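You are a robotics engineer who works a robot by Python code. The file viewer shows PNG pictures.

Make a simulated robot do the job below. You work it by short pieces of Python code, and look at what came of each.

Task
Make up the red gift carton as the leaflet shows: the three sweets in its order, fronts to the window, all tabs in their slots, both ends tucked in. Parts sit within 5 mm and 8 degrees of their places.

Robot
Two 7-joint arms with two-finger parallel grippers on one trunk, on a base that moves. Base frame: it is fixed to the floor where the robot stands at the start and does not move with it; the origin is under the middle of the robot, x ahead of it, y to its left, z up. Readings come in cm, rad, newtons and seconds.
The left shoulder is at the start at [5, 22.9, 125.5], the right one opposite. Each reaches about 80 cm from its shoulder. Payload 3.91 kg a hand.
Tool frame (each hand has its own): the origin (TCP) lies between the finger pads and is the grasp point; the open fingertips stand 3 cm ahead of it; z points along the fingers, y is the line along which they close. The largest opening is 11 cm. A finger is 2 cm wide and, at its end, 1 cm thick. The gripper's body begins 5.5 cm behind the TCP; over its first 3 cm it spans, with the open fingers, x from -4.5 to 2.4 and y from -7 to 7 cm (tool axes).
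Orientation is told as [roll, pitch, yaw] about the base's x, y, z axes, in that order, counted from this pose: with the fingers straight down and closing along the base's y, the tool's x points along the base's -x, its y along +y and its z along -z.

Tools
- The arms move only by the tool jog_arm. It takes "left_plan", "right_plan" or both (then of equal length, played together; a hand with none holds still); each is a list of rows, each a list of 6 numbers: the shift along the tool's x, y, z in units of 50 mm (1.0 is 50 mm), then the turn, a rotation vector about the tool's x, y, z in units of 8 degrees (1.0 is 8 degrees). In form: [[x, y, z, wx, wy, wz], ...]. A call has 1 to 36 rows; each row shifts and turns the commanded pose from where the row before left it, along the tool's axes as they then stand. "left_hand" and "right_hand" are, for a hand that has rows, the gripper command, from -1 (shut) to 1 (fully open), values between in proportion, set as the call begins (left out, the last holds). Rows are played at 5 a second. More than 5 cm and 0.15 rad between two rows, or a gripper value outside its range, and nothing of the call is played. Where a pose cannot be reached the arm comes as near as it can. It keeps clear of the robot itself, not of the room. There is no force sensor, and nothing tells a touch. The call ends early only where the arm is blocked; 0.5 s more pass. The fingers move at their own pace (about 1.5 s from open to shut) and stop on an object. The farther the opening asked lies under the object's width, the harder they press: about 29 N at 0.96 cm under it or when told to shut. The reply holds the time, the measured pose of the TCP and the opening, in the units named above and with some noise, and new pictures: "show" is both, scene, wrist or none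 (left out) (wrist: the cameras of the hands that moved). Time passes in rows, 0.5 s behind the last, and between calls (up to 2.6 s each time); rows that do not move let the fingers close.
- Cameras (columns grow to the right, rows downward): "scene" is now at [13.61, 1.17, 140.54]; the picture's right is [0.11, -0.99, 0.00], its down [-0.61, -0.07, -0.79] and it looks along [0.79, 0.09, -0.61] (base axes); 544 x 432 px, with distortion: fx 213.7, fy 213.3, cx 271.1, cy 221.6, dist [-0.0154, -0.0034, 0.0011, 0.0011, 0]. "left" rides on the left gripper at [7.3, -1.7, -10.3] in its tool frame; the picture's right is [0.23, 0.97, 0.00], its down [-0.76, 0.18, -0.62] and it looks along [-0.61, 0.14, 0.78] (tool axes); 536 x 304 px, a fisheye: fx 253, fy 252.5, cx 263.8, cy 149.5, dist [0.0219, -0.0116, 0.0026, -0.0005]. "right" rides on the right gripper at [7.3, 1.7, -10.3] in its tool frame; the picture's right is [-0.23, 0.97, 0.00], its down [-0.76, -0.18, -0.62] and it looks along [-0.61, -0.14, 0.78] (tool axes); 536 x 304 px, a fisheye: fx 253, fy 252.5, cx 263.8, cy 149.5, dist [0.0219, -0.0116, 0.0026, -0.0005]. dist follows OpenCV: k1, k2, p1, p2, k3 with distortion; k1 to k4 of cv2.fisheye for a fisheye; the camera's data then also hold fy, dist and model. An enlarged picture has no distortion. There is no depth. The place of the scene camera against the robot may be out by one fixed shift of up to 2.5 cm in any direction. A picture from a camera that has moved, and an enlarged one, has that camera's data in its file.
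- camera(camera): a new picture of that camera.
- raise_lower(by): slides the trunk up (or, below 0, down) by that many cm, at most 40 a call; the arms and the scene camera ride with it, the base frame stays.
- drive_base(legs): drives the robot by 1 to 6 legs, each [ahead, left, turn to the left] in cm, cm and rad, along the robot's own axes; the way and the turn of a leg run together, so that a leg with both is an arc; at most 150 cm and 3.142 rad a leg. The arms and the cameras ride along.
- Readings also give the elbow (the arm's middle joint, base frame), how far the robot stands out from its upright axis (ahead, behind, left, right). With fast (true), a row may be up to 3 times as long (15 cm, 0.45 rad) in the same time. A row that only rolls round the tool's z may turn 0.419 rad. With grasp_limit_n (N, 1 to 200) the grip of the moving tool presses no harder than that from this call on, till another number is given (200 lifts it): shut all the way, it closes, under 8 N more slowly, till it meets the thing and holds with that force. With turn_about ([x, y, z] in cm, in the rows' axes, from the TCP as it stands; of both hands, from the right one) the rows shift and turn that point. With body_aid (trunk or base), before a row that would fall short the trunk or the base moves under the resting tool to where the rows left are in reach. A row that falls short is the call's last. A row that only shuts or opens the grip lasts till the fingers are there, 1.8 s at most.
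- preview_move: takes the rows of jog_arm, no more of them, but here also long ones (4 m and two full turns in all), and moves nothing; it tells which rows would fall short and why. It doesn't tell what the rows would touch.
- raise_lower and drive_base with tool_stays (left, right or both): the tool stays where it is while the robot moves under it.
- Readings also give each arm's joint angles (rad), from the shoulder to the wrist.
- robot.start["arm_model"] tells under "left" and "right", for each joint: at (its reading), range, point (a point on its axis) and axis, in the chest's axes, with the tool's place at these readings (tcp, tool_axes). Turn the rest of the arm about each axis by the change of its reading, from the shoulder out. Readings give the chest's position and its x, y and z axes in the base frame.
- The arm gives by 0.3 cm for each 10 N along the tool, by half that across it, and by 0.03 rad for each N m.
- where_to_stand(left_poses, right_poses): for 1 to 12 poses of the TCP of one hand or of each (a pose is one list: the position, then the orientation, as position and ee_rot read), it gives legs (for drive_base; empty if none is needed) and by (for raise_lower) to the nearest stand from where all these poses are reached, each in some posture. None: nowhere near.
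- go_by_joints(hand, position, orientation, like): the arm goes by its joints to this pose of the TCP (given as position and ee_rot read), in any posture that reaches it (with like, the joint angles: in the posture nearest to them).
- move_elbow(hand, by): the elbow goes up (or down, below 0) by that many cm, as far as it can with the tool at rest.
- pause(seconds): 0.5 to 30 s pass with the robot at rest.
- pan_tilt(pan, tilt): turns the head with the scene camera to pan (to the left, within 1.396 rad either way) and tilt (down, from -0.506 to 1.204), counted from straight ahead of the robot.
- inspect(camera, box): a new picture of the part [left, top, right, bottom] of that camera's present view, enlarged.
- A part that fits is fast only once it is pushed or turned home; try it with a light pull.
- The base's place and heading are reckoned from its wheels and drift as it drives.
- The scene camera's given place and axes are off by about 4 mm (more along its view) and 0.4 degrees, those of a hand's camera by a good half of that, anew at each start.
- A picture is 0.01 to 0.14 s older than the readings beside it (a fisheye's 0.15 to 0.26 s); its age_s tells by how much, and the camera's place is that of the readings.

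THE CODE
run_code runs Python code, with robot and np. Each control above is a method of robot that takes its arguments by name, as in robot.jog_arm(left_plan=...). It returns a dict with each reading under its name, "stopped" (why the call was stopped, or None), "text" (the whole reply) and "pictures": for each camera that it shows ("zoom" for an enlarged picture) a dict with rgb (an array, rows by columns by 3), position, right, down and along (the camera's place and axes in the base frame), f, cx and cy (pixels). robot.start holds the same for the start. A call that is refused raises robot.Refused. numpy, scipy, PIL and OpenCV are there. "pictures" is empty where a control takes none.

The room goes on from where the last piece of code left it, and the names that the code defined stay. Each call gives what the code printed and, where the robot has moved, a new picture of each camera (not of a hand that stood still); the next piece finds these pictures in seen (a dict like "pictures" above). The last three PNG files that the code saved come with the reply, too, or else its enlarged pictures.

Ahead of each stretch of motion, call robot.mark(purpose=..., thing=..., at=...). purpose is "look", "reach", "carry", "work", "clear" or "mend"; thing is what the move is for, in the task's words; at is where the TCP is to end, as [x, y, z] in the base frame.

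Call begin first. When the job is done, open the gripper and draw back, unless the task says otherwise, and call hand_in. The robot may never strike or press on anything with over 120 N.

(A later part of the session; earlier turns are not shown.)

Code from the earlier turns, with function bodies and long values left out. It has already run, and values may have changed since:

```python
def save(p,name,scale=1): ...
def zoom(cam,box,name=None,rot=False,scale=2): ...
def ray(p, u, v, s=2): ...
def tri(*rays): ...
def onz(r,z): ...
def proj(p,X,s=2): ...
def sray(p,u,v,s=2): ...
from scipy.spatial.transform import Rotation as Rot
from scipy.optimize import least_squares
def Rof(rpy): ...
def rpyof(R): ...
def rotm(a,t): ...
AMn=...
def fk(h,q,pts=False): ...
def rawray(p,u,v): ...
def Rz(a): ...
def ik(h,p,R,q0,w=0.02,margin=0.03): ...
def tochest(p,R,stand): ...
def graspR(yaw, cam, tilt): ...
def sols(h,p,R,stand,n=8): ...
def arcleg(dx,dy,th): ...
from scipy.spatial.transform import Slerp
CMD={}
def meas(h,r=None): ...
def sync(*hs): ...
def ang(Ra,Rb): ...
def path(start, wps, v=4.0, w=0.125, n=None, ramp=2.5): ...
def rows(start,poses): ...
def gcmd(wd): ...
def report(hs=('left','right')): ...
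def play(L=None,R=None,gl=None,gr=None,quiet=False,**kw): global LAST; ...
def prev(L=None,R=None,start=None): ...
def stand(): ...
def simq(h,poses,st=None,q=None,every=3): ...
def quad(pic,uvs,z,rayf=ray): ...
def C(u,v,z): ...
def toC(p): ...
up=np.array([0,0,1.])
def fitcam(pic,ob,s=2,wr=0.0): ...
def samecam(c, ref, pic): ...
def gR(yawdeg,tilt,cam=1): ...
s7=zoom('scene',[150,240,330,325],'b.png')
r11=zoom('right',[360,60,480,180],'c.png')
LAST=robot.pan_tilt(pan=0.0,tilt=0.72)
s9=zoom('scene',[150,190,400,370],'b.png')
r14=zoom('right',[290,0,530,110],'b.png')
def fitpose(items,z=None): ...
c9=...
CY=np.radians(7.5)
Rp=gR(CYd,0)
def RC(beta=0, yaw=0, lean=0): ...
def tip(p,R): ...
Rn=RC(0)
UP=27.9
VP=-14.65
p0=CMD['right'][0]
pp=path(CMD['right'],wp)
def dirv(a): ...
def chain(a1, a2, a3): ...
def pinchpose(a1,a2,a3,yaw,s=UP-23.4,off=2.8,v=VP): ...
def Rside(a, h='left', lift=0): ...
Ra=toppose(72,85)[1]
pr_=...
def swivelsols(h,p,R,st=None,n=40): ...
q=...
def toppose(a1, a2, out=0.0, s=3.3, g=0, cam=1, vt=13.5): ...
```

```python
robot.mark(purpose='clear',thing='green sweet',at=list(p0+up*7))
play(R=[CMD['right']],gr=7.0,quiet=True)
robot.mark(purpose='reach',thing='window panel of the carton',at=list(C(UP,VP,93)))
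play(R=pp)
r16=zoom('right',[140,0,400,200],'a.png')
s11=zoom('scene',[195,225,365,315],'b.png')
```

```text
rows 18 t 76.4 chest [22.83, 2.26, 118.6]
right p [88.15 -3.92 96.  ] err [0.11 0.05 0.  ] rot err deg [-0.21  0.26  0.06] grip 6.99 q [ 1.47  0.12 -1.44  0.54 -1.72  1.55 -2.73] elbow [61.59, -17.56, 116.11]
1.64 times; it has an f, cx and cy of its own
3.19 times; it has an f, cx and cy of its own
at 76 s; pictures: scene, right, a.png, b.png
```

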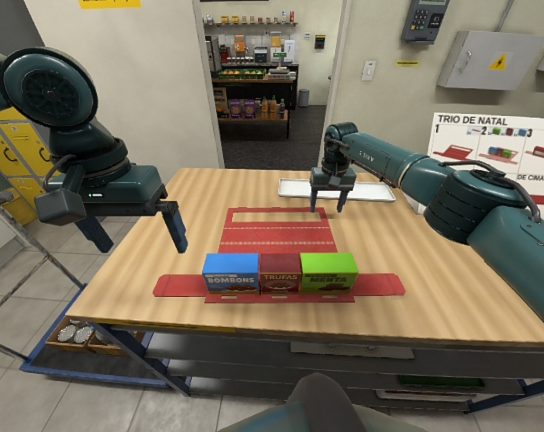

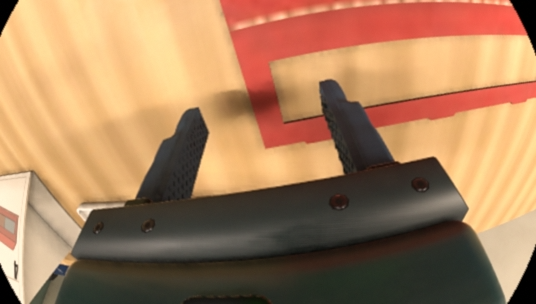

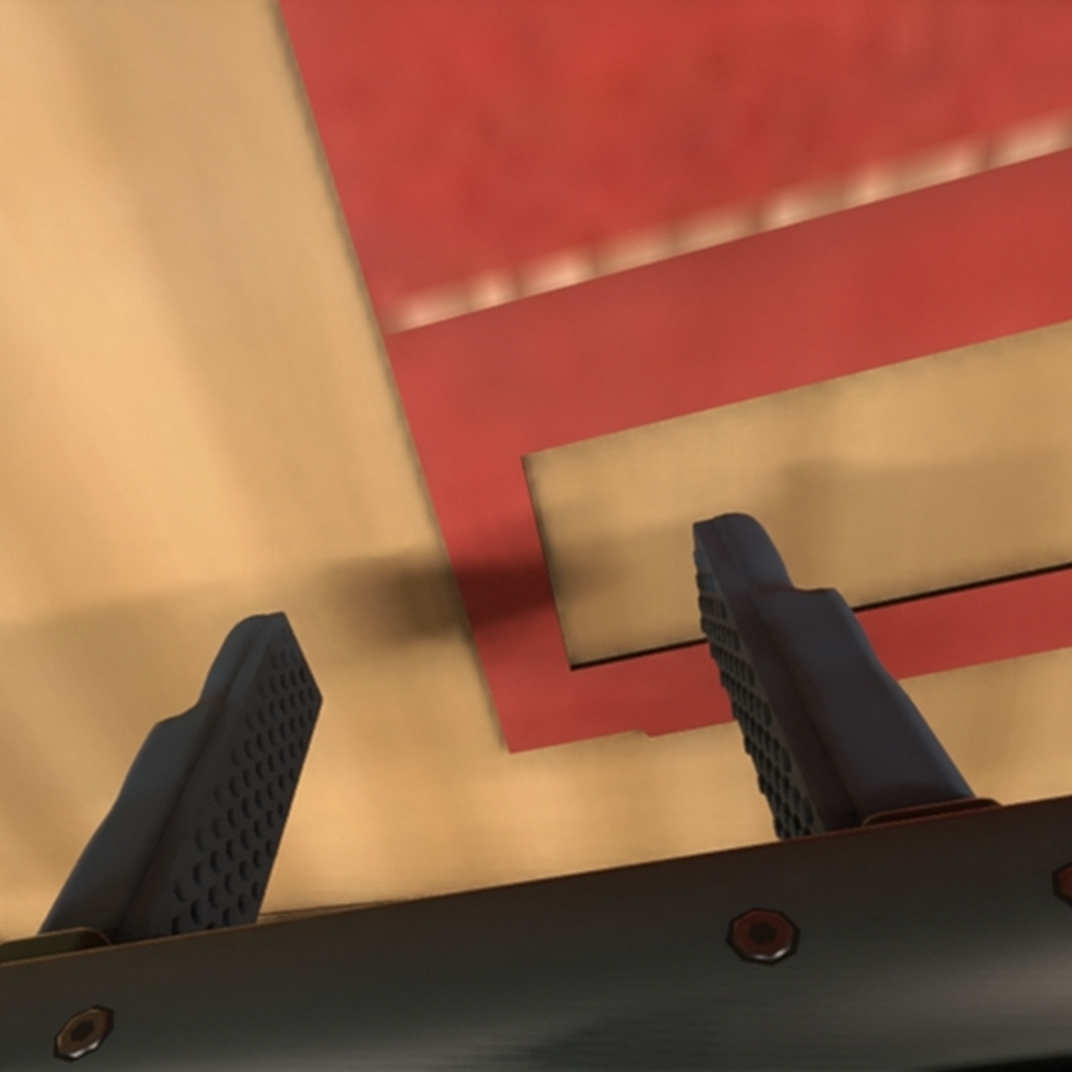

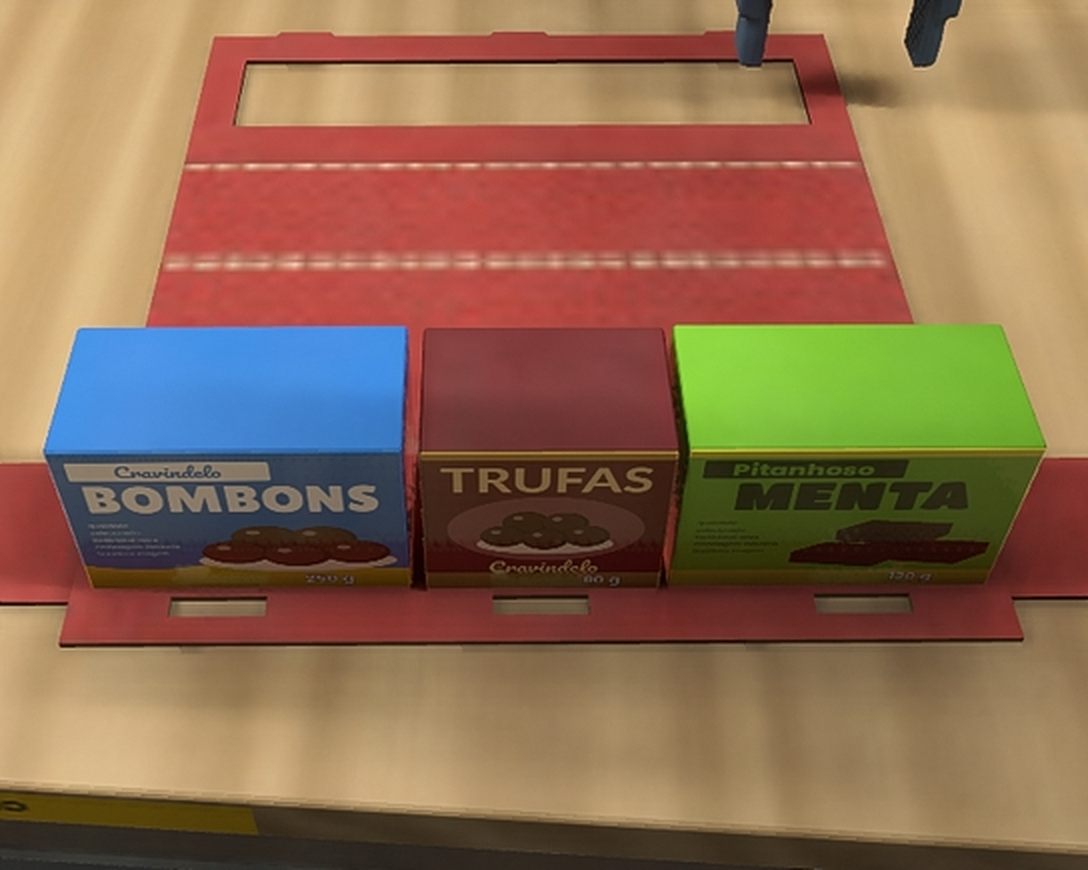

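```python
CB={'right':np.array([0.2,-0.1,0]),'left':np.array([0.13,0.27,0])}
def fix(pic,h):
    p=dict(pic);p['position']=pic['position']-CMD[h][1]@CB[h];return p
r16c=fix(r16,'right')
for z in (90.1,90.3):
  print(z,[toC(onz(ray(r16c,*uv),z))[:2] for uv in [(387,336),(511,753),(521,456),(570,671),(1070,147),(279,2)]])
r14c=dict(r14);r14c['position']=r14['position']-gR(2,0)@CB['right']
for a_,b_ in [((511,753),(762,777)),((521,456),(529,792)),((570,671),(717,732)),((387,336),(430,875))]:
    x,e=tri(ray(r16c,*a_),ray(r14c,*b_));print(toC(x),e)
p,R=meas('right');print(R.T@(r16['position']-p),toC(r16['position']))
for uv in [(285,612),(323,697),(693,524)]:
    o,d=ray(r16c,*uv);ot=R.T@(o-p);dt=R.T@d;print('tip',ot+dt*(3-ot[2])/dt[2])
```

```text
90.1 [array([ 23.55, -15.57]), array([ 33.1 , -15.52]), array([ 26.12, -13.73]), array([ 31.09, -13.69]), array([23.4 , -4.41]), array([ 19.04, -15.71])]
90.3 [array([ 23.51, -15.53]), array([ 32.94, -15.48]), array([ 26.05, -13.71]), array([ 30.97, -13.68]), array([23.37, -4.51]), array([ 19.07, -15.67])]
[ 32.52 -15.33  90.92] [0.06 0.06]
[ 26.05 -13.65  90.41] [0.07 0.07]
[ 30.84 -13.59  90.6 ] [0.09 0.09]
[ 23.51 -15.47  90.46] [0.04 0.04]
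[  7.4    1.73 -10.07] [ 20.66 -12.86 106.1 ]
tip [ 1.12 -3.58  3.  ]
tip [-0.75 -3.58  3.  ]
tip [1.1  3.59 3.  ]
at 76 s; pictures: none, as the robot has not moved
```

```python
UP=28.0;VP=-14.62
robot.mark(purpose='reach',thing='window panel of the carton',at=list(C(UP,VP,93)))
play(R=path(CMD['right'],[(C(UP,VP,93.7),Rn,1.0),(C(UP,VP,92.92),Rn,0.35)],ramp=1.5),gr=3.6)
print(toC(LAST['right_position']))
r17=zoom('right',[215,55,325,155],'a.png')
```

```text
rows 6 t 77.8 chest [22.78, 2.25, 118.61]
right p [88.14 -3.89 93.01] err [0.   0.04 0.09] rot err deg [0.04 0.12 0.06] grip 3.58 q [ 1.43  0.09 -1.45  0.48 -1.73  1.5  -2.76] elbow [61.39, -16.75, 114.27]
[ 28.01 -14.58  93.01]
4.58 times; it has an f, cx and cy of its own
at 78 s; pictures: scene, right, a.png
```

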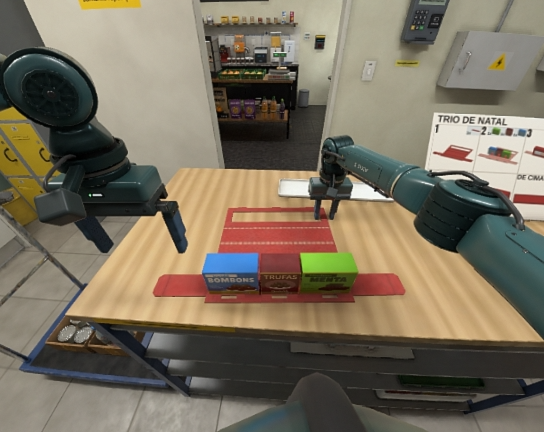

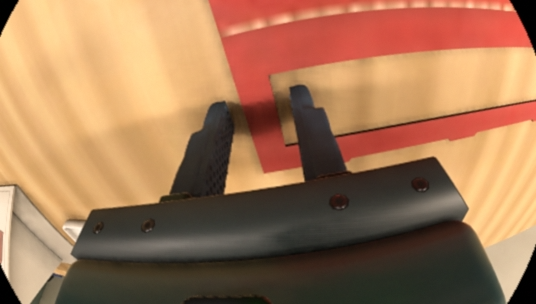

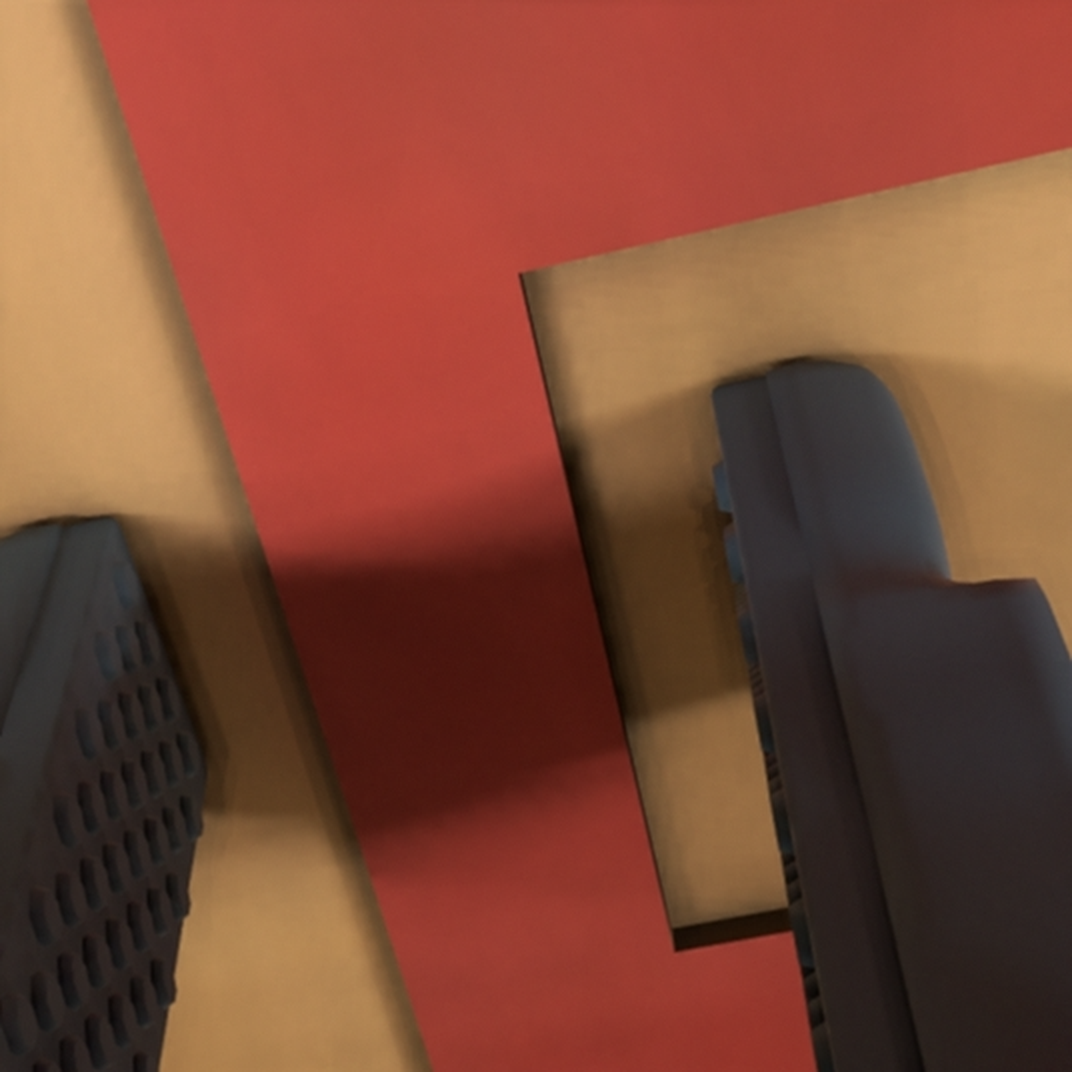

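```python
play(R=[CMD['right']],gr=0)
r17=zoom('right',[215,55,325,155],'a.png')
```

```text
rows 1 t 78.6 chest [22.78, 2.27, 118.61]
right p [88.2  -3.82 92.97] err [0.06 0.11 0.05] rot err deg [-0.06  0.05  0.12] grip 1.78 q [ 1.43  0.09 -1.45  0.49 -1.73  1.5  -2.76] elbow [61.39, -16.75, 114.27]
4.58 times; it has an f, cx and cy of its own
at 79 s; pictures: scene, right, a.png
```

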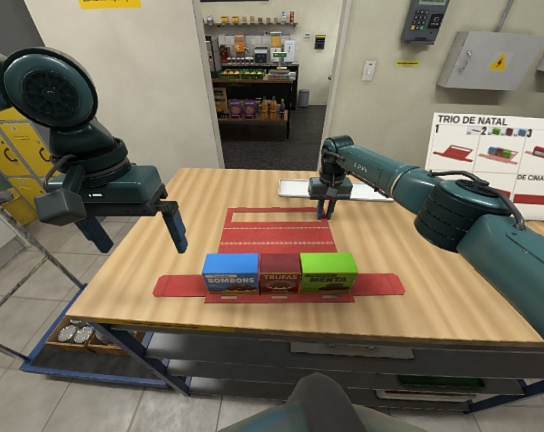

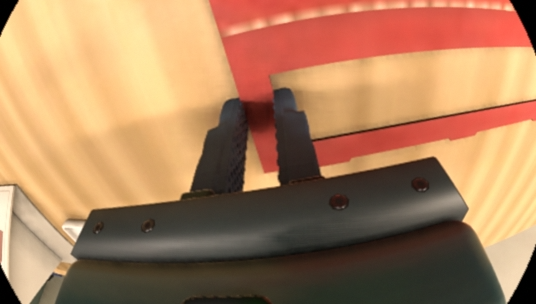

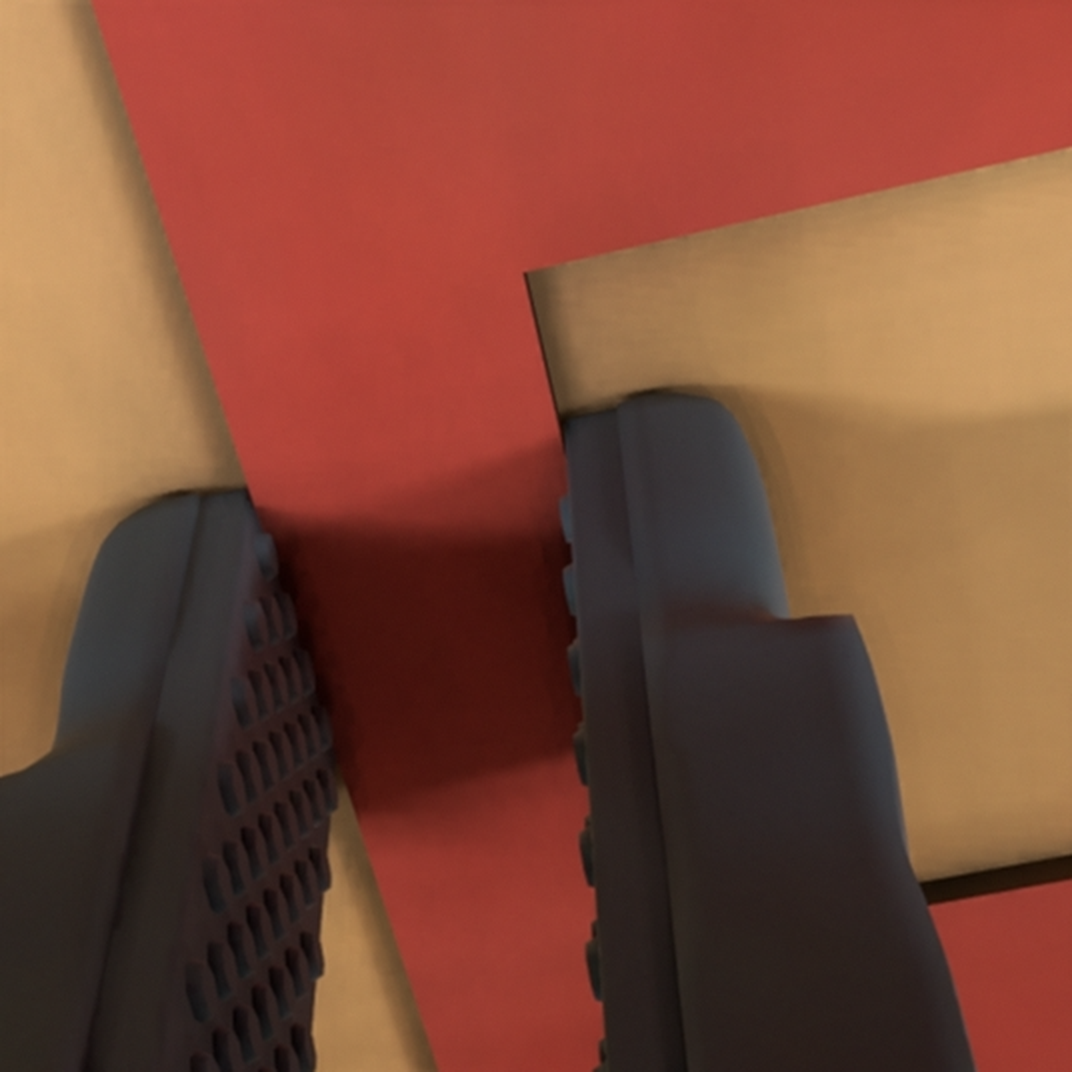

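```python
H1=np.array([7.35,90.13]);LB,LT,LF=9.75,6.35,9.55
def lift(t): return pinchpose(0.84*t,0.96*t,t,0,s=UP-23.45,off=2.82,v=VP)
def ease(a,b,n,ramp=2.5):
    k=np.arange(n)+0.5;sp=np.minimum(1,np.minimum(k,n-k)/ramp);return a+(b-a)*np.cumsum(sp)/sp.sum()
print(toC(lift(0)[0]));simq('right',[lift(t) for t in np.linspace(0,64,17)],every=4);prev(R=[lift(t) for t in np.linspace(0,64,17)])
robot.mark(purpose='work',thing='wrap of the carton',at=list(lift(62)[0]))
play(R=[lift(t) for t in ease(0,22,9)])
s12=zoom('scene',[150,150,410,330],'b.png')
r18=zoom('right',[215,55,325,155],'a.png')
```

```text
[ 28.   -14.62  92.95]
0 [88.14 -3.93 92.95] [ 1.43  0.1  -1.45  0.5  -1.73  1.5  -2.75] 0.0 [ 61.27 -17.17 114.46]
4 [86.7  -4.12 98.04] [ 1.47  0.41 -1.46  1.16 -1.88  1.39 -2.38] 0.0 [ 60.78 -26.57 115.75]
8 [ 84.04  -4.47 102.58] [ 1.5   0.59 -1.46  1.58 -2.11  1.34 -2.11] 0.0 [ 59.19 -31.84 116.79]
12 [ 80.34  -4.96 106.28] [ 1.5   0.71 -1.47  1.93 -2.4   1.35 -1.87] 0.0 [ 57.41 -35.43 116.98]
16 [ 75.85  -5.55 108.9 ] [ 1.46  0.8  -1.5   2.22 -2.74  1.44 -1.68] 0.0 [ 55.91 -37.67 116.21]
every row is in reach
rows 9 t 80.8 chest [22.84, 2.24, 118.6]
right p [85.93 -4.2  99.74] err [ 0.09  0.03 -0.09] rot err deg [-0.05 -0.47 -0.04] grip 1.77 q [ 1.49  0.48 -1.48  1.34 -1.95  1.35 -2.27] elbow [60.36, -28.62, 116.48]
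2.07 times; it has an f, cx and cy of its own
4.58 times; it has an f, cx and cy of its own
at 81 s; pictures: scene, right, b.png, a.png
```

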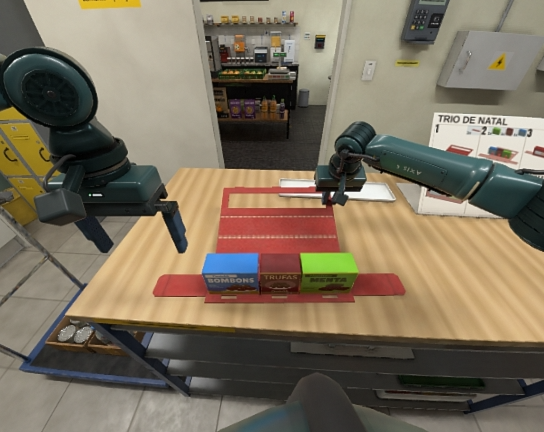

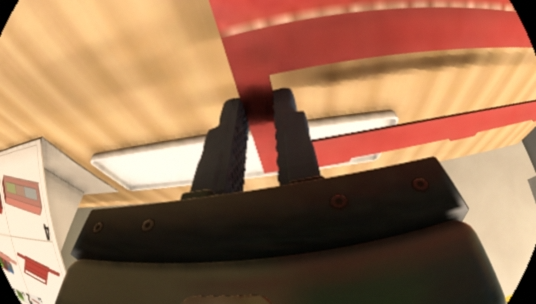

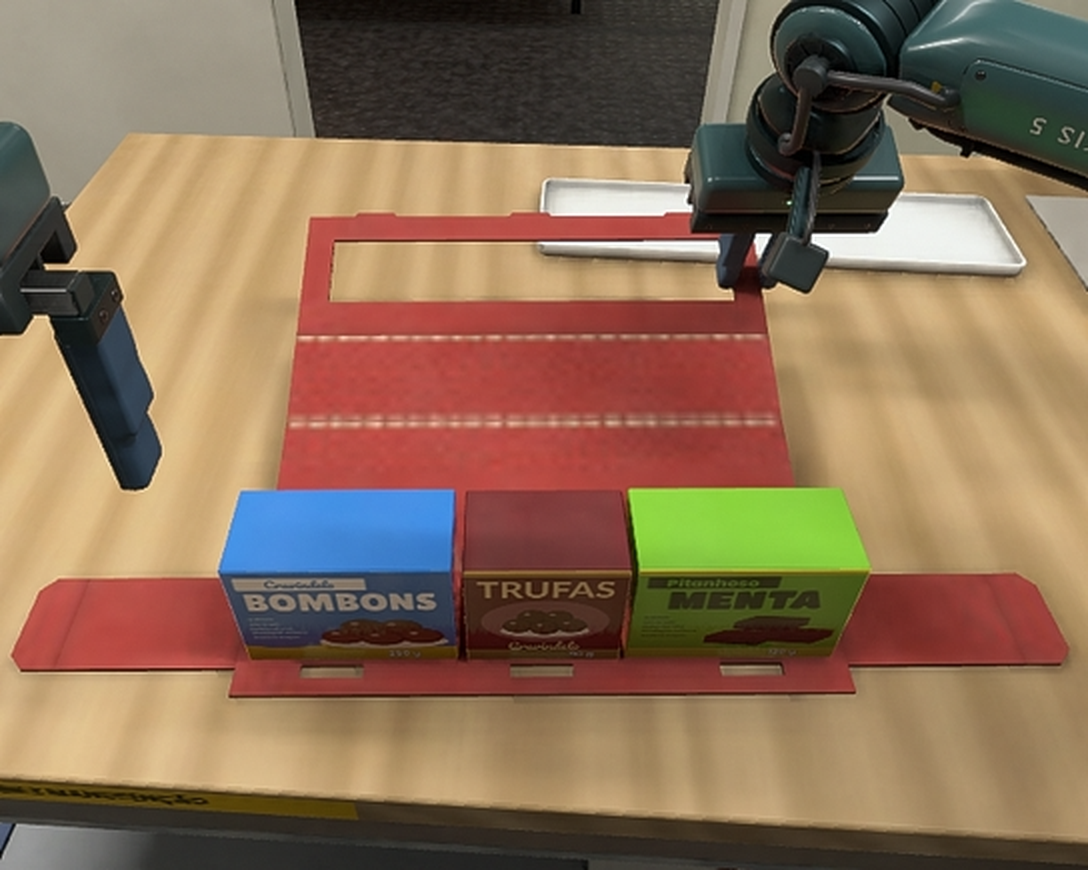

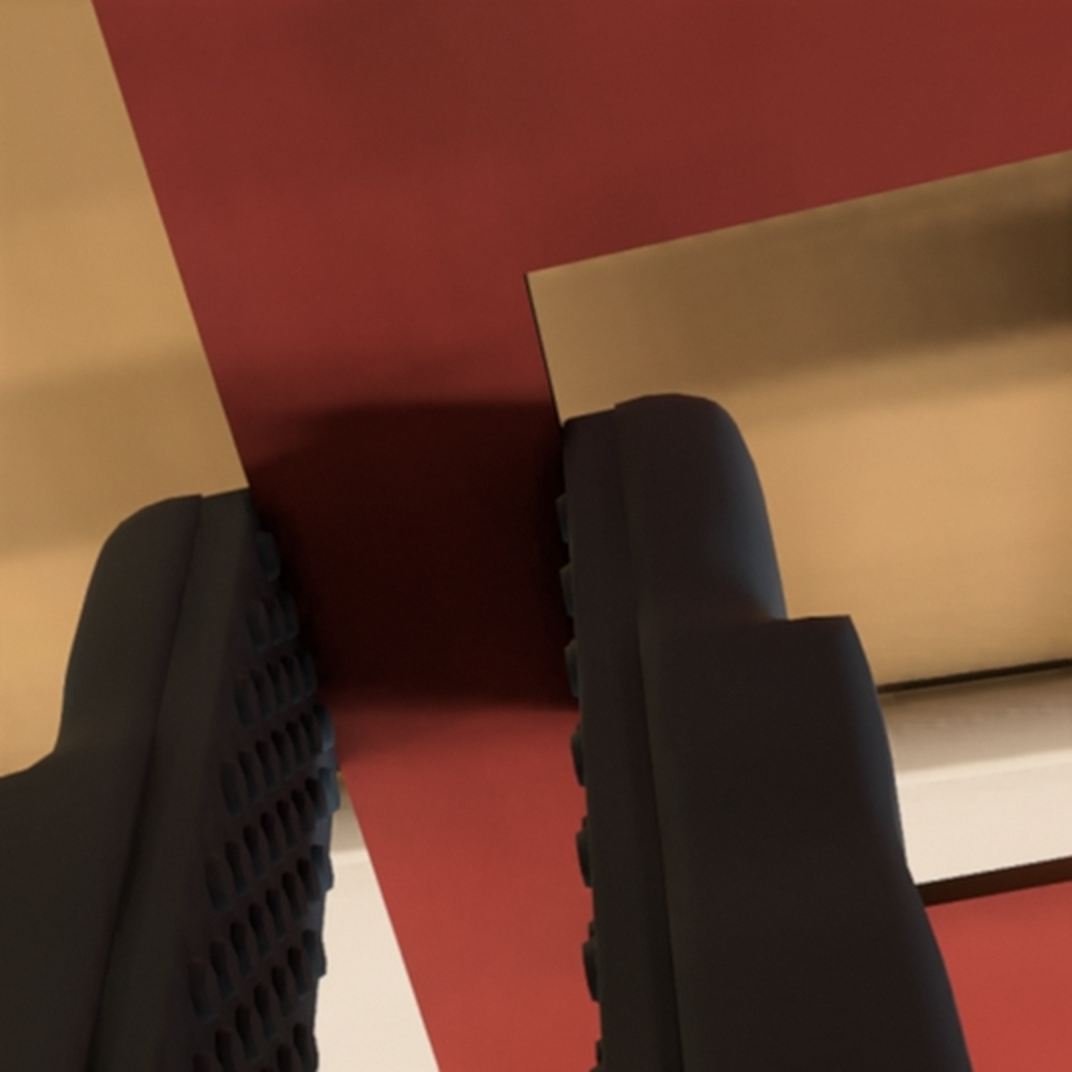

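```python
robot.mark(purpose='work',thing='wrap of the carton',at=list(lift(64)[0]))
play(R=[lift(t) for t in ease(22,64,13)])
s13=zoom('scene',[150,120,410,330],'b.png')
l3=zoom('left',[0,0,260,200],'a.png')
```

```text
rows 13 t 83.7 chest [22.83, 2.25, 118.61]
right p [ 75.96  -5.48 108.86] err [ 0.11  0.07 -0.04] rot err deg [-0.07  0.11 -0.04] grip 1.77 q [ 1.49  0.8  -1.54  2.21 -2.74  1.43 -1.66] elbow [56.13, -37.59, 117.16]
2.05 times; it has an f, cx and cy of its own
0.86 times; it has an f, cx and cy of its own
at 84 s; pictures: scene, right, b.png, a.png
```

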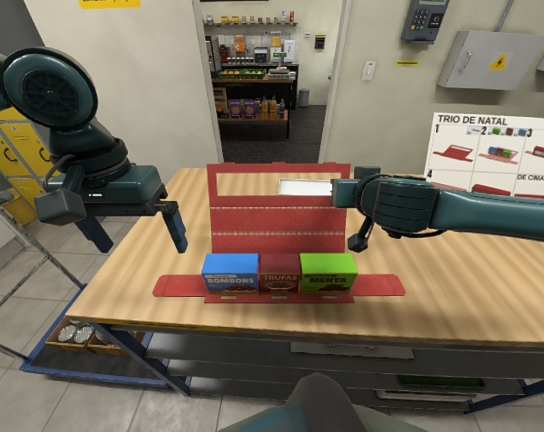

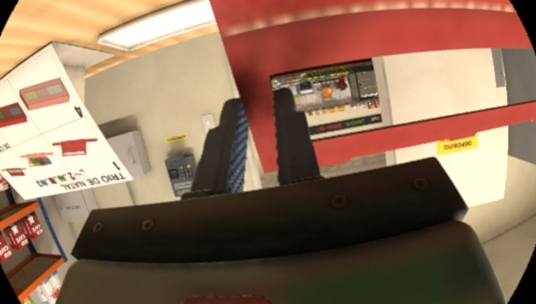

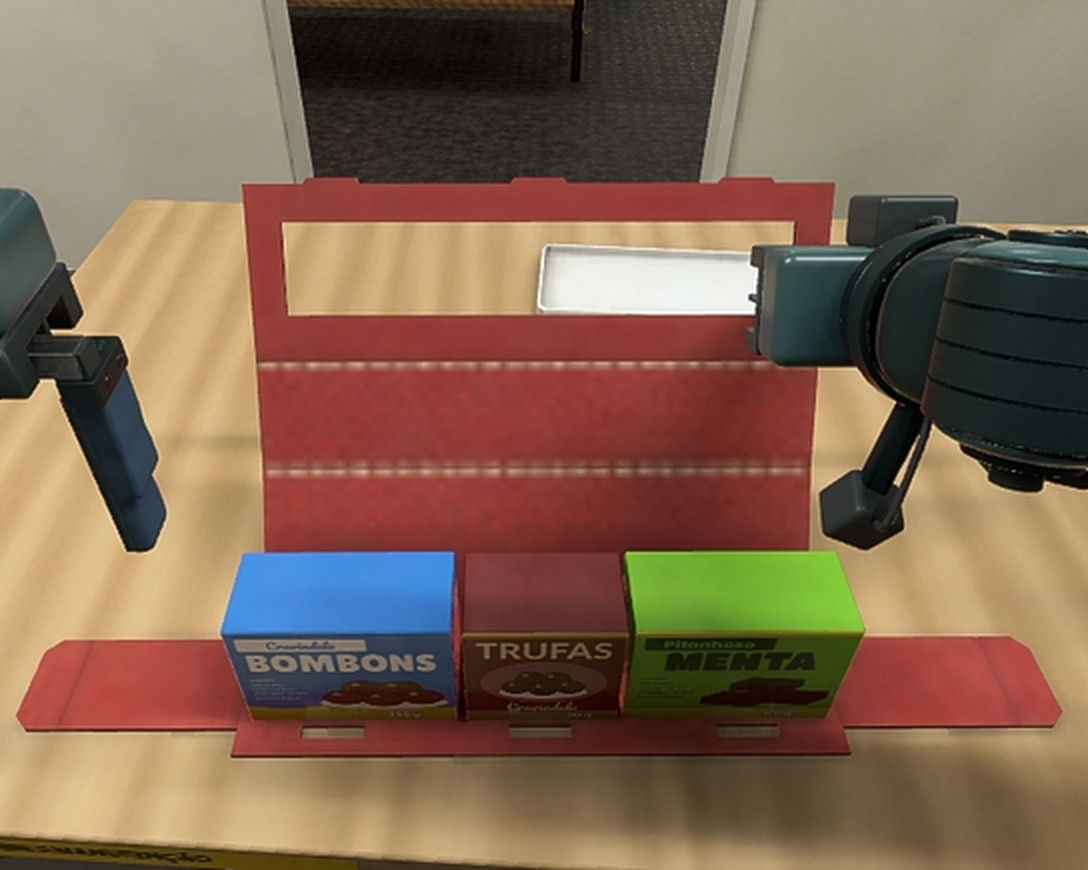

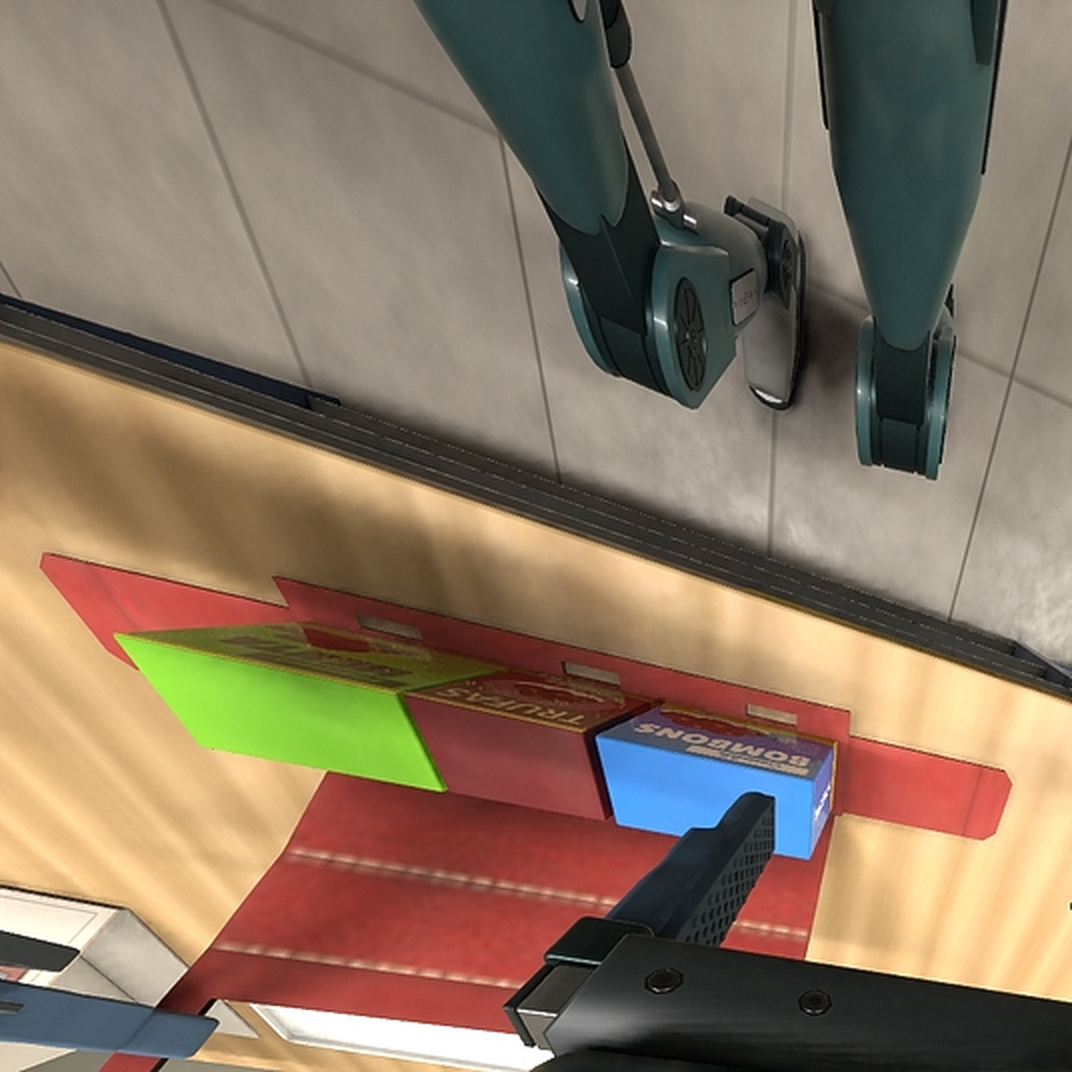

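```python
def refcam(pic): return samecam(c9,s9,pic)
def wrappt(a,panel,s,v,face=1):
    # point on a wrap panel (0 back,1 top,2 front), s along it, face=+1 inner face; z from the base's top
    h=np.array([7.35,-0.13]);L=[LB,LT,LF]
    for i in range(panel): h=h+L[i]*dirv(a[i])
    q=h+s*dirv(a[panel])+face*0.13*dirv(a[panel]+90);return np.array([q[0],v,q[1]])
def fitwrap(cam,ob,a0):
    def f(a): return np.concatenate([proj(cam,wrappt(a,*k))-np.array(uv) for k,uv in ob])
    so=least_squares(f,a0);print('angles',so.x,'rms',np.sqrt(np.mean(so.fun**2)).round(2));return so.x
c13=refcam(s13)
print([onz(ray(c13,*uv),0) for uv in [(231,754),(851,751)]])
a=fitwrap(c13,[((0,LB,15.58),(264,474)),((0,LB,-15.58),(811,470)),((2,0,15.58),(258,361)),((2,LF,15.58),(243,184)),((2,LF,-15.58),(835,183)),((2,2.6,13.7),(287,316)),((2,7.5,13.7),(282,222)),((2,7.5,-13.7),(794,220))],[54,61,64])
G=12
ptop=toppose(a[0],a[1],9,g=G,cam=-1);print(toC(ptop[0]))
q0=np.array(LAST['left_joint angles'])
qt,e=ik('left',*tochest(*ptop,stand()),np.array([1.1,0.85,-1.1,1.1,-0.5,1.5,2.1]),w=0.3);print(qt,e)
st=stand()
for t in np.linspace(0,1,11):
    p,R,P,A=fk('left',q0+(qt-q0)*t,True);T=lambda x:toC(Rz(st[2])@x+[st[0],st[1],st[3]])
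    print(round(t,1),'tip',T(p+3*R[:,2]),'cam',T(p+R@[7.3,-1.7,-10.3]),'elbow',T(P[3]))
```

```text
[array([-0.01, 16.09,  0.  ]), array([ -0.04, -15.97,   0.  ])]
angles [52.03 69.07 59.04] rms 2.43
[ 15.42  25.24 103.23]
[ 1.04  0.93 -1.05  1.15 -0.5   1.48  1.9 ] 0.0014352648113314529
0.0 tip [ -0.38  21.61 107.87] cam [ -7.67  19.94 121.18] elbow [-18.22  44.78 136.72]
0.1 tip [ 10.47  26.79 111.99] cam [ -1.33  24.65 121.44] elbow [-22.26  47.77 135.15]
0.2 tip [ 17.89  34.44 117.97] cam [  3.75  31.   122.58] elbow [-25.63  50.24 132.42]
0.3 tip [ 21.47  42.26 123.36] cam [  6.9   37.69 123.26] elbow [-28.    52.11 128.8 ]
0.4 tip [ 22.42  48.03 126.49] cam [  8.5   43.23 122.45] elbow [-29.16  53.33 124.64]
0.5 tip [ 22.41  50.3  126.86] cam [  9.38  46.53 119.84] elbow [-29.    53.87 120.32]
0.6 tip [ 22.42  48.53 124.73] cam [ 10.15  47.14 115.75] elbow [-27.53  53.7  116.27]
0.7 tip [ 22.39  43.12 120.68] cam [ 10.93  45.35 110.84] elbow [-24.91  52.86 112.87]
0.8 tip [ 21.48  35.41 115.26] cam [ 11.48  42.14 105.89] elbow [-21.38  51.35 110.45]
0.9 tip [ 19.    27.62 108.99] cam [ 11.73  38.88 101.69] elbow [-17.29  49.25 109.22]
1.0 tip [ 15.2   22.3  102.65] cam [12.05 36.83 99.17] elbow [-13.01  46.61 109.31]
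at 84 s; pictures: none, as the robot has not moved
```

```python
a=np.array([53.,64.,64.])
ptop=toppose(a[0],a[1],9,g=G,cam=-1)
qt,e=ik('left',*tochest(*ptop,stand()),qt,w=0.3)
robot.mark(purpose='reach',thing='top panel of the carton',at=list(toppose(a[0],a[1],0,g=G,cam=-1)[0]))
LAST=robot.go_by_joints(hand='left',position=[float(x) for x in ptop[0]],orientation=[float(x) for x in rpyof(ptop[1])],like=[float(x) for x in qt])
print(LAST['stopped']);CMD['left']=ptop;report()
l4=zoom('left',[130,0,400,200],'a.png')
```

```text
None
left p [ 70.75  34.14 103.06] err [-0.05  0.15 -0.07] rot err deg [-0.02  0.31 -0.12] grip 11.01 q [ 1.05  0.9  -1.07  1.11 -0.5   1.51  1.98] elbow [40.14, 51.08, 109.28]
right p [ 75.98  -5.5  108.82] err [ 0.13  0.05 -0.08] rot err deg [-0.09  0.28 -0.21] grip 1.77 q [ 1.49  0.8  -1.54  2.21 -2.73  1.43 -1.66] elbow [56.05, -37.4, 117.04]
1.57 times; it has an f, cx and cy of its own
at 88 s; pictures: scene, left, a.png
```

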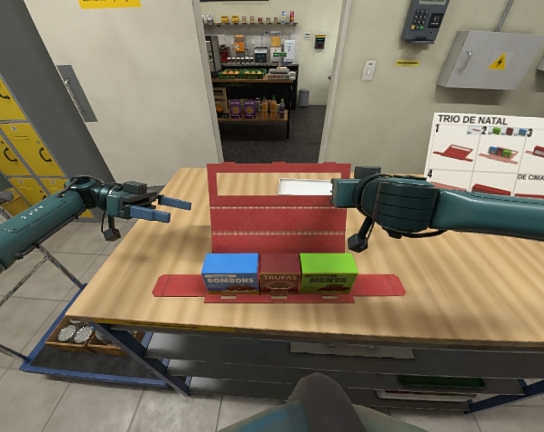

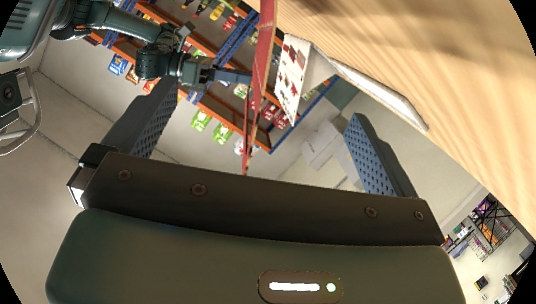

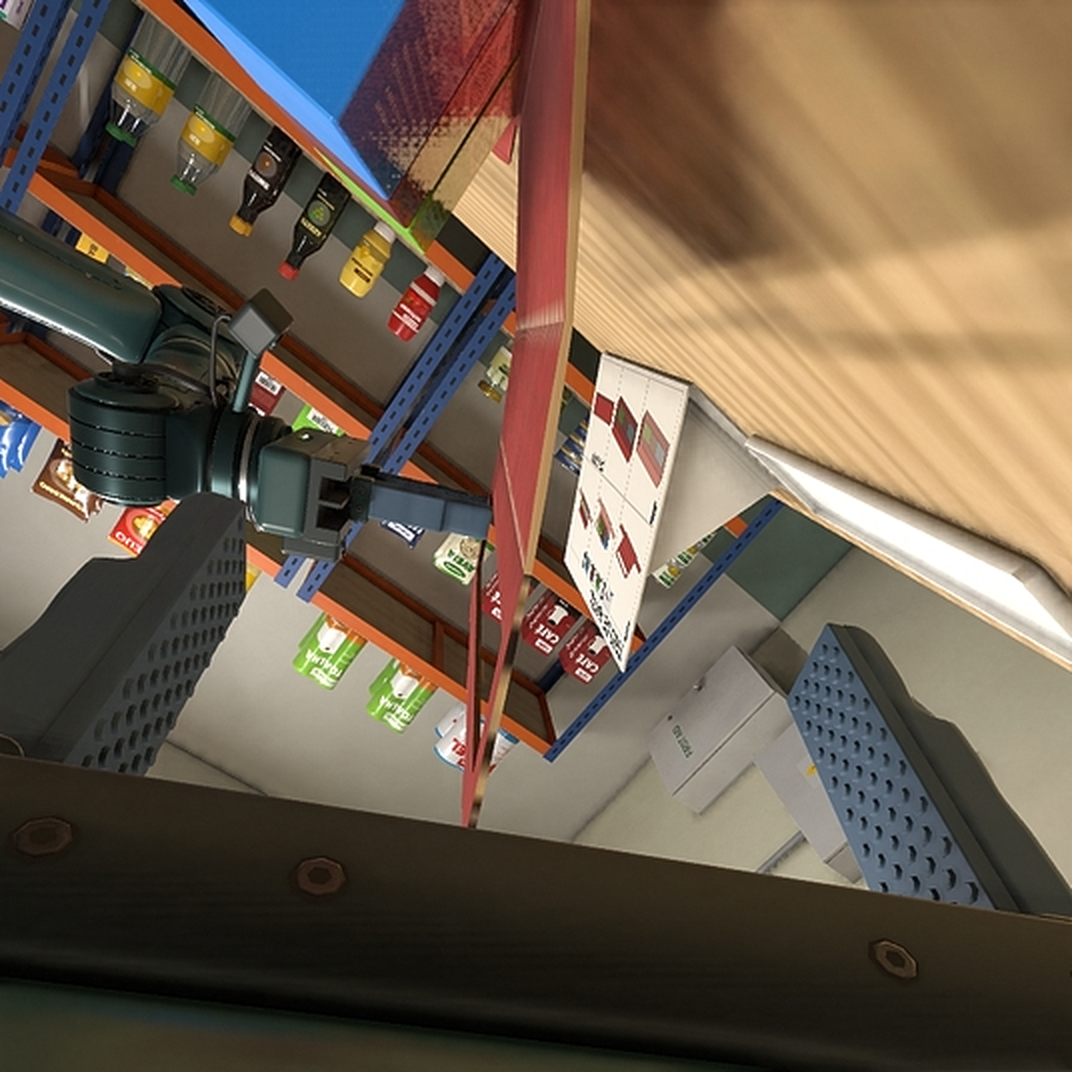

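```python
def onv(r,v):
    o,d=r;oc=toC(o);dc=Rz(-CY)@d;return oc+dc*(v-oc[1])/dc[1]
pl,Rl=meas('left')
for uv in [(244,494),(246,592),(832,623),(787,700)]:
    o,d=ray(l4,*uv);ot=Rl.T@(o-pl);dt=Rl.T@d;print('tip',ot+dt*(3-ot[2])/dt[2])
print(Rl.T@(l4['position']-pl))
l4c=fix(l4,'left')
E=[onv(ray(l4c,*uv),15.58) for uv in [(584,2),(568,325),(526,578),(474,820)]]
for i in range(4): print(E[i], np.degrees(np.arctan2(E[i][2]-E[i-1][2],E[i][0]-E[i-1][0])),np.linalg.norm(E[i]-E[i-1]))
print(chain(53,64,64))
print([onv(ray(l4c,*uv),-15.58) for uv in [(514,330),(497,470)]])
```

```text
tip [ 1.15 -5.13  3.  ]
tip [-0.71 -5.07  3.  ]
tip [1.12 5.62 3.  ]
tip [-0.71  5.55  3.  ]
[  7.13  -1.64 -10.05]
[ 9.68 15.58 93.52] -120.85271616335228 19.643454717842772
[13.19 15.58 98.13] 52.798455977544414 5.7936861772808275
[ 16.21  15.58 103.44] 60.28490641510459 6.107899171082631
[ 19.76  15.58 110.38] 62.96747362069987 7.795927655962938
(array([13.22, 97.92]), array([ 16.  , 103.62]), array([ 20.19, 112.21]))
[array([ 12.76, -15.58,  98.1 ]), array([ 16.79, -15.58, 104.84])]
at 88 s; pictures: none, as the robot has not moved
```

```python
CB['left']=np.array([0.18,0.24,0])
A1,A2=53.3,61.3
print(chain(A1,A2,64))
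gp=toppose(A1,A2,0,g=G,cam=-1)
pl=path(CMD['left'],[gp],v=2.0);simq('left',pl,every=10)
robot.mark(purpose='reach',thing='top panel of the carton',at=list(gp[0]))
play(L=pl,gl=3.0)
l5=zoom('left',[180,30,350,170],'a.png')
```

```text
(array([13.18, 97.95]), array([ 16.23, 103.52]), array([ 20.41, 112.1 ]))
0 [ 70.82  33.61 103.05] [ 1.05  0.9  -1.07  1.12 -0.5   1.5   1.98] 0.0 [ 40.2   50.98 109.25]
6 [ 71.26  25.17 101.39] [ 1.01  0.83 -1.1   1.29 -0.53  1.28  2.06] 0.0 [ 41.34  49.59 107.68]
rows 7 t 90.1 chest [22.83, 2.26, 118.67]
left p [ 71.36  25.17 101.34] err [ 0.1   0.   -0.05] rot err deg [ 0.11 -0.01 -0.11] grip 2.98 q [ 1.01  0.83 -1.1   1.29 -0.53  1.28  2.06] elbow [41.28, 49.59, 107.5]
2.81 times; it has an f, cx and cy of its own
at 90 s; pictures: scene, left, a.png
```

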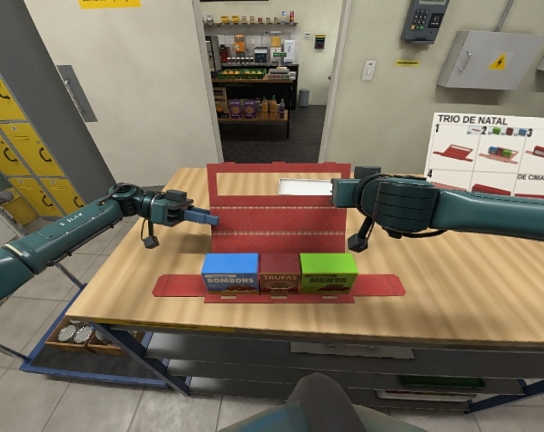

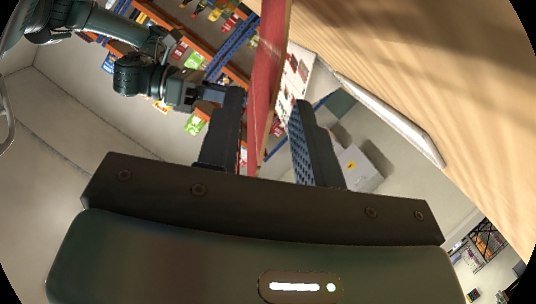

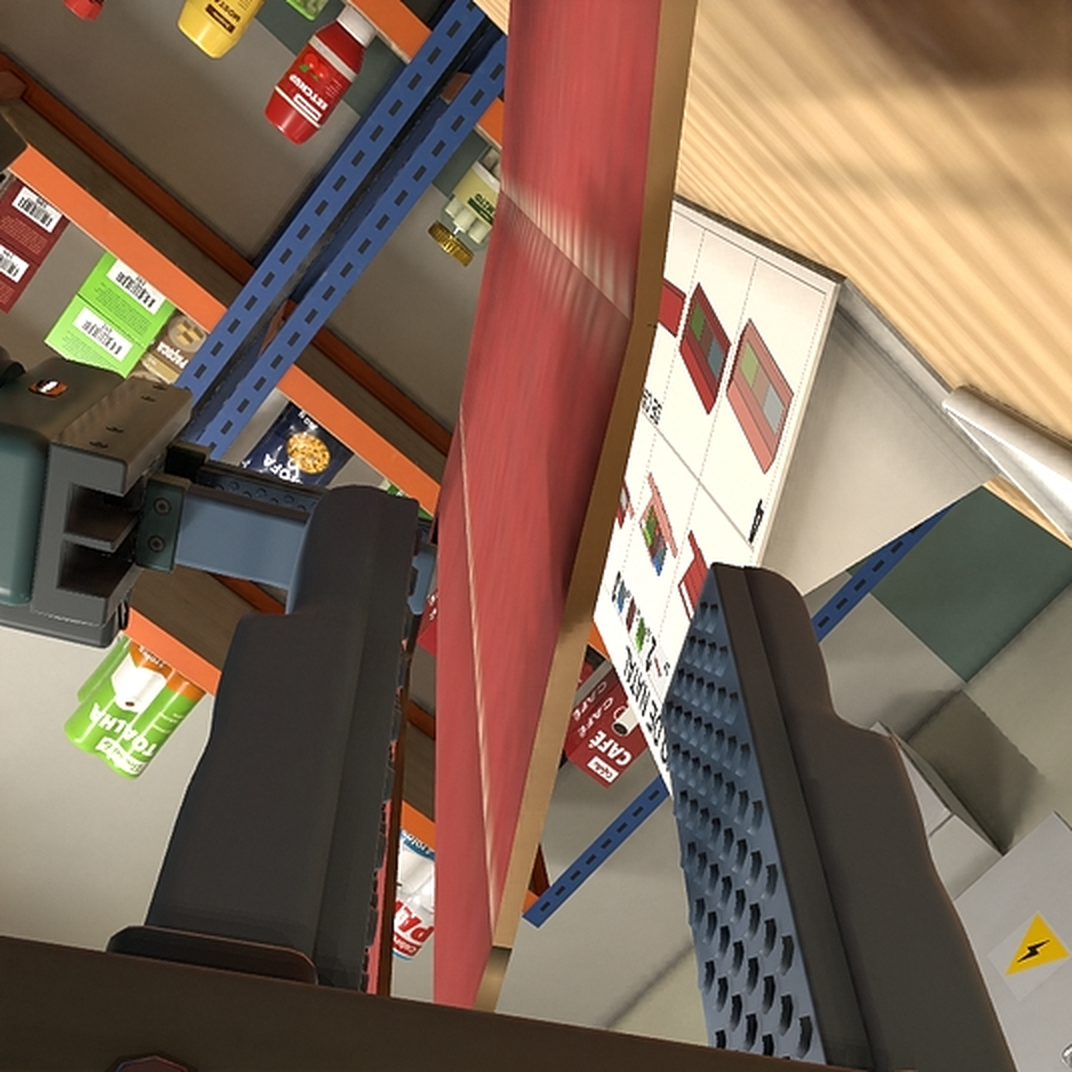

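```python
l5c=fix(l5,'left');pl,Rl=meas('left')
E=[onv(ray(l5c,*uv),15.58) for uv in [(659,2),(696,2),(631,322),(657,327),(493,946),(514,949),(580,560)]]
for e in E: print(e,Rl.T@(C(*e)-pl))
print(np.linalg.norm(E[4]-E[2]))
# same points by two views
for a_,b_ in [((644,324),(568,325)),((503,947),(526,578))]:
    x,e=tri(ray(l5c,*a_),ray(fix(l4,'left'),*b_));print(toC(x),e)
for nm,pic in (('r11',r11),):
    print([toC(onz(ray(pic,*uv),90.26)) for uv in [(99,416),(644,333),(1035,272),(466,451)]])
cA=fitcam(s7,{'FL':(106,584),'FR':(984,630),'BR':(968,454),'farR':(918,66),'farL':(366,48),'winFR':(885,87),'winNR':(889,146),'winFL':(389,70),'winNL':(367,128),'sLfl':(213,549),'sLfr':(299,552),'sMfl':(503,564),'sMfr':(589,567),'sRfl':(797,578),'sRfr':(886,582)})
print([onz(ray(cA,*uv),0) for uv in [(315,165),(930,187),(275,250),(938,272),(955,452),(800,447)]])
```

```text
[11.7  15.58 96.29] [ 5.78 -0.61  2.11]
[11.91 15.58 96.1 ] [ 5.84 -0.34  2.12]
[13.08 15.58 98.05] [ 3.62 -0.25  1.64]
[13.27 15.58 97.94] [ 3.63 -0.03  1.64]
[ 16.06  15.58 103.19] [-2.19 -0.1   0.39]
[ 16.24  15.58 103.09] [-2.18  0.11  0.39]
[14.09 15.58 99.76] [ 1.68 -0.18  1.22]
5.944896947820814
[13.35 14.33 98.04] [0.05 0.05]
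[ 16.53  14.52 103.62] [0.06 0.06]
[array([ 33.61, -15.11,  90.26]), array([ 23.98, -15.12,  90.26]), array([ 17.54, -15.16,  90.26]), array([ 26.51, -13.19,  90.26])]
fit [-0.28  1.91 -0.  ] [-0.05  0.01 -0.7 ] rms 0.75
[array([22.95, 15.48,  0.  ]), array([ 23.  , -15.64,   0.  ]), array([16.98, 15.5 ,  0.  ]), array([ 17.26, -15.62,   0.  ]), array([  7.44, -15.6 ,   0.  ]), array([ 7.34, -9.36,  0.  ])]
at 90 s; pictures: none, as the robot has not moved
```

```python
robot.mark(purpose='reach',thing='top panel of the carton',at=list(gp[0]))
play(L=[CMD['left']],gl=0)
assert LAST['left_grip_width']>0.08
pR,RR=CMD['right']
robot.mark(purpose='clear',thing='window panel of the carton',at=list(pR-RR[:,2]*3))
play(R=[CMD['right']],gr=3.2,quiet=True)
l6=zoom('left',[180,30,350,170],'a.png')
s14=zoom('scene',[150,120,410,330],'b.png')
```

```text
rows 1 t 90.9 chest [22.83, 2.27, 118.67]
left p [ 71.26  25.13 101.34] err [ 0.   -0.04 -0.05] rot err deg [ 0.22  0.13 -0.01] grip 0.2 q [ 1.01  0.83 -1.1   1.29 -0.53  1.28  2.06] elbow [41.28, 49.59, 107.5]
2.81 times; it has an f, cx and cy of its own
2.05 times; it has an f, cx and cy of its own
at 92 s; pictures: scene, right, left, a.png, b.png
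```

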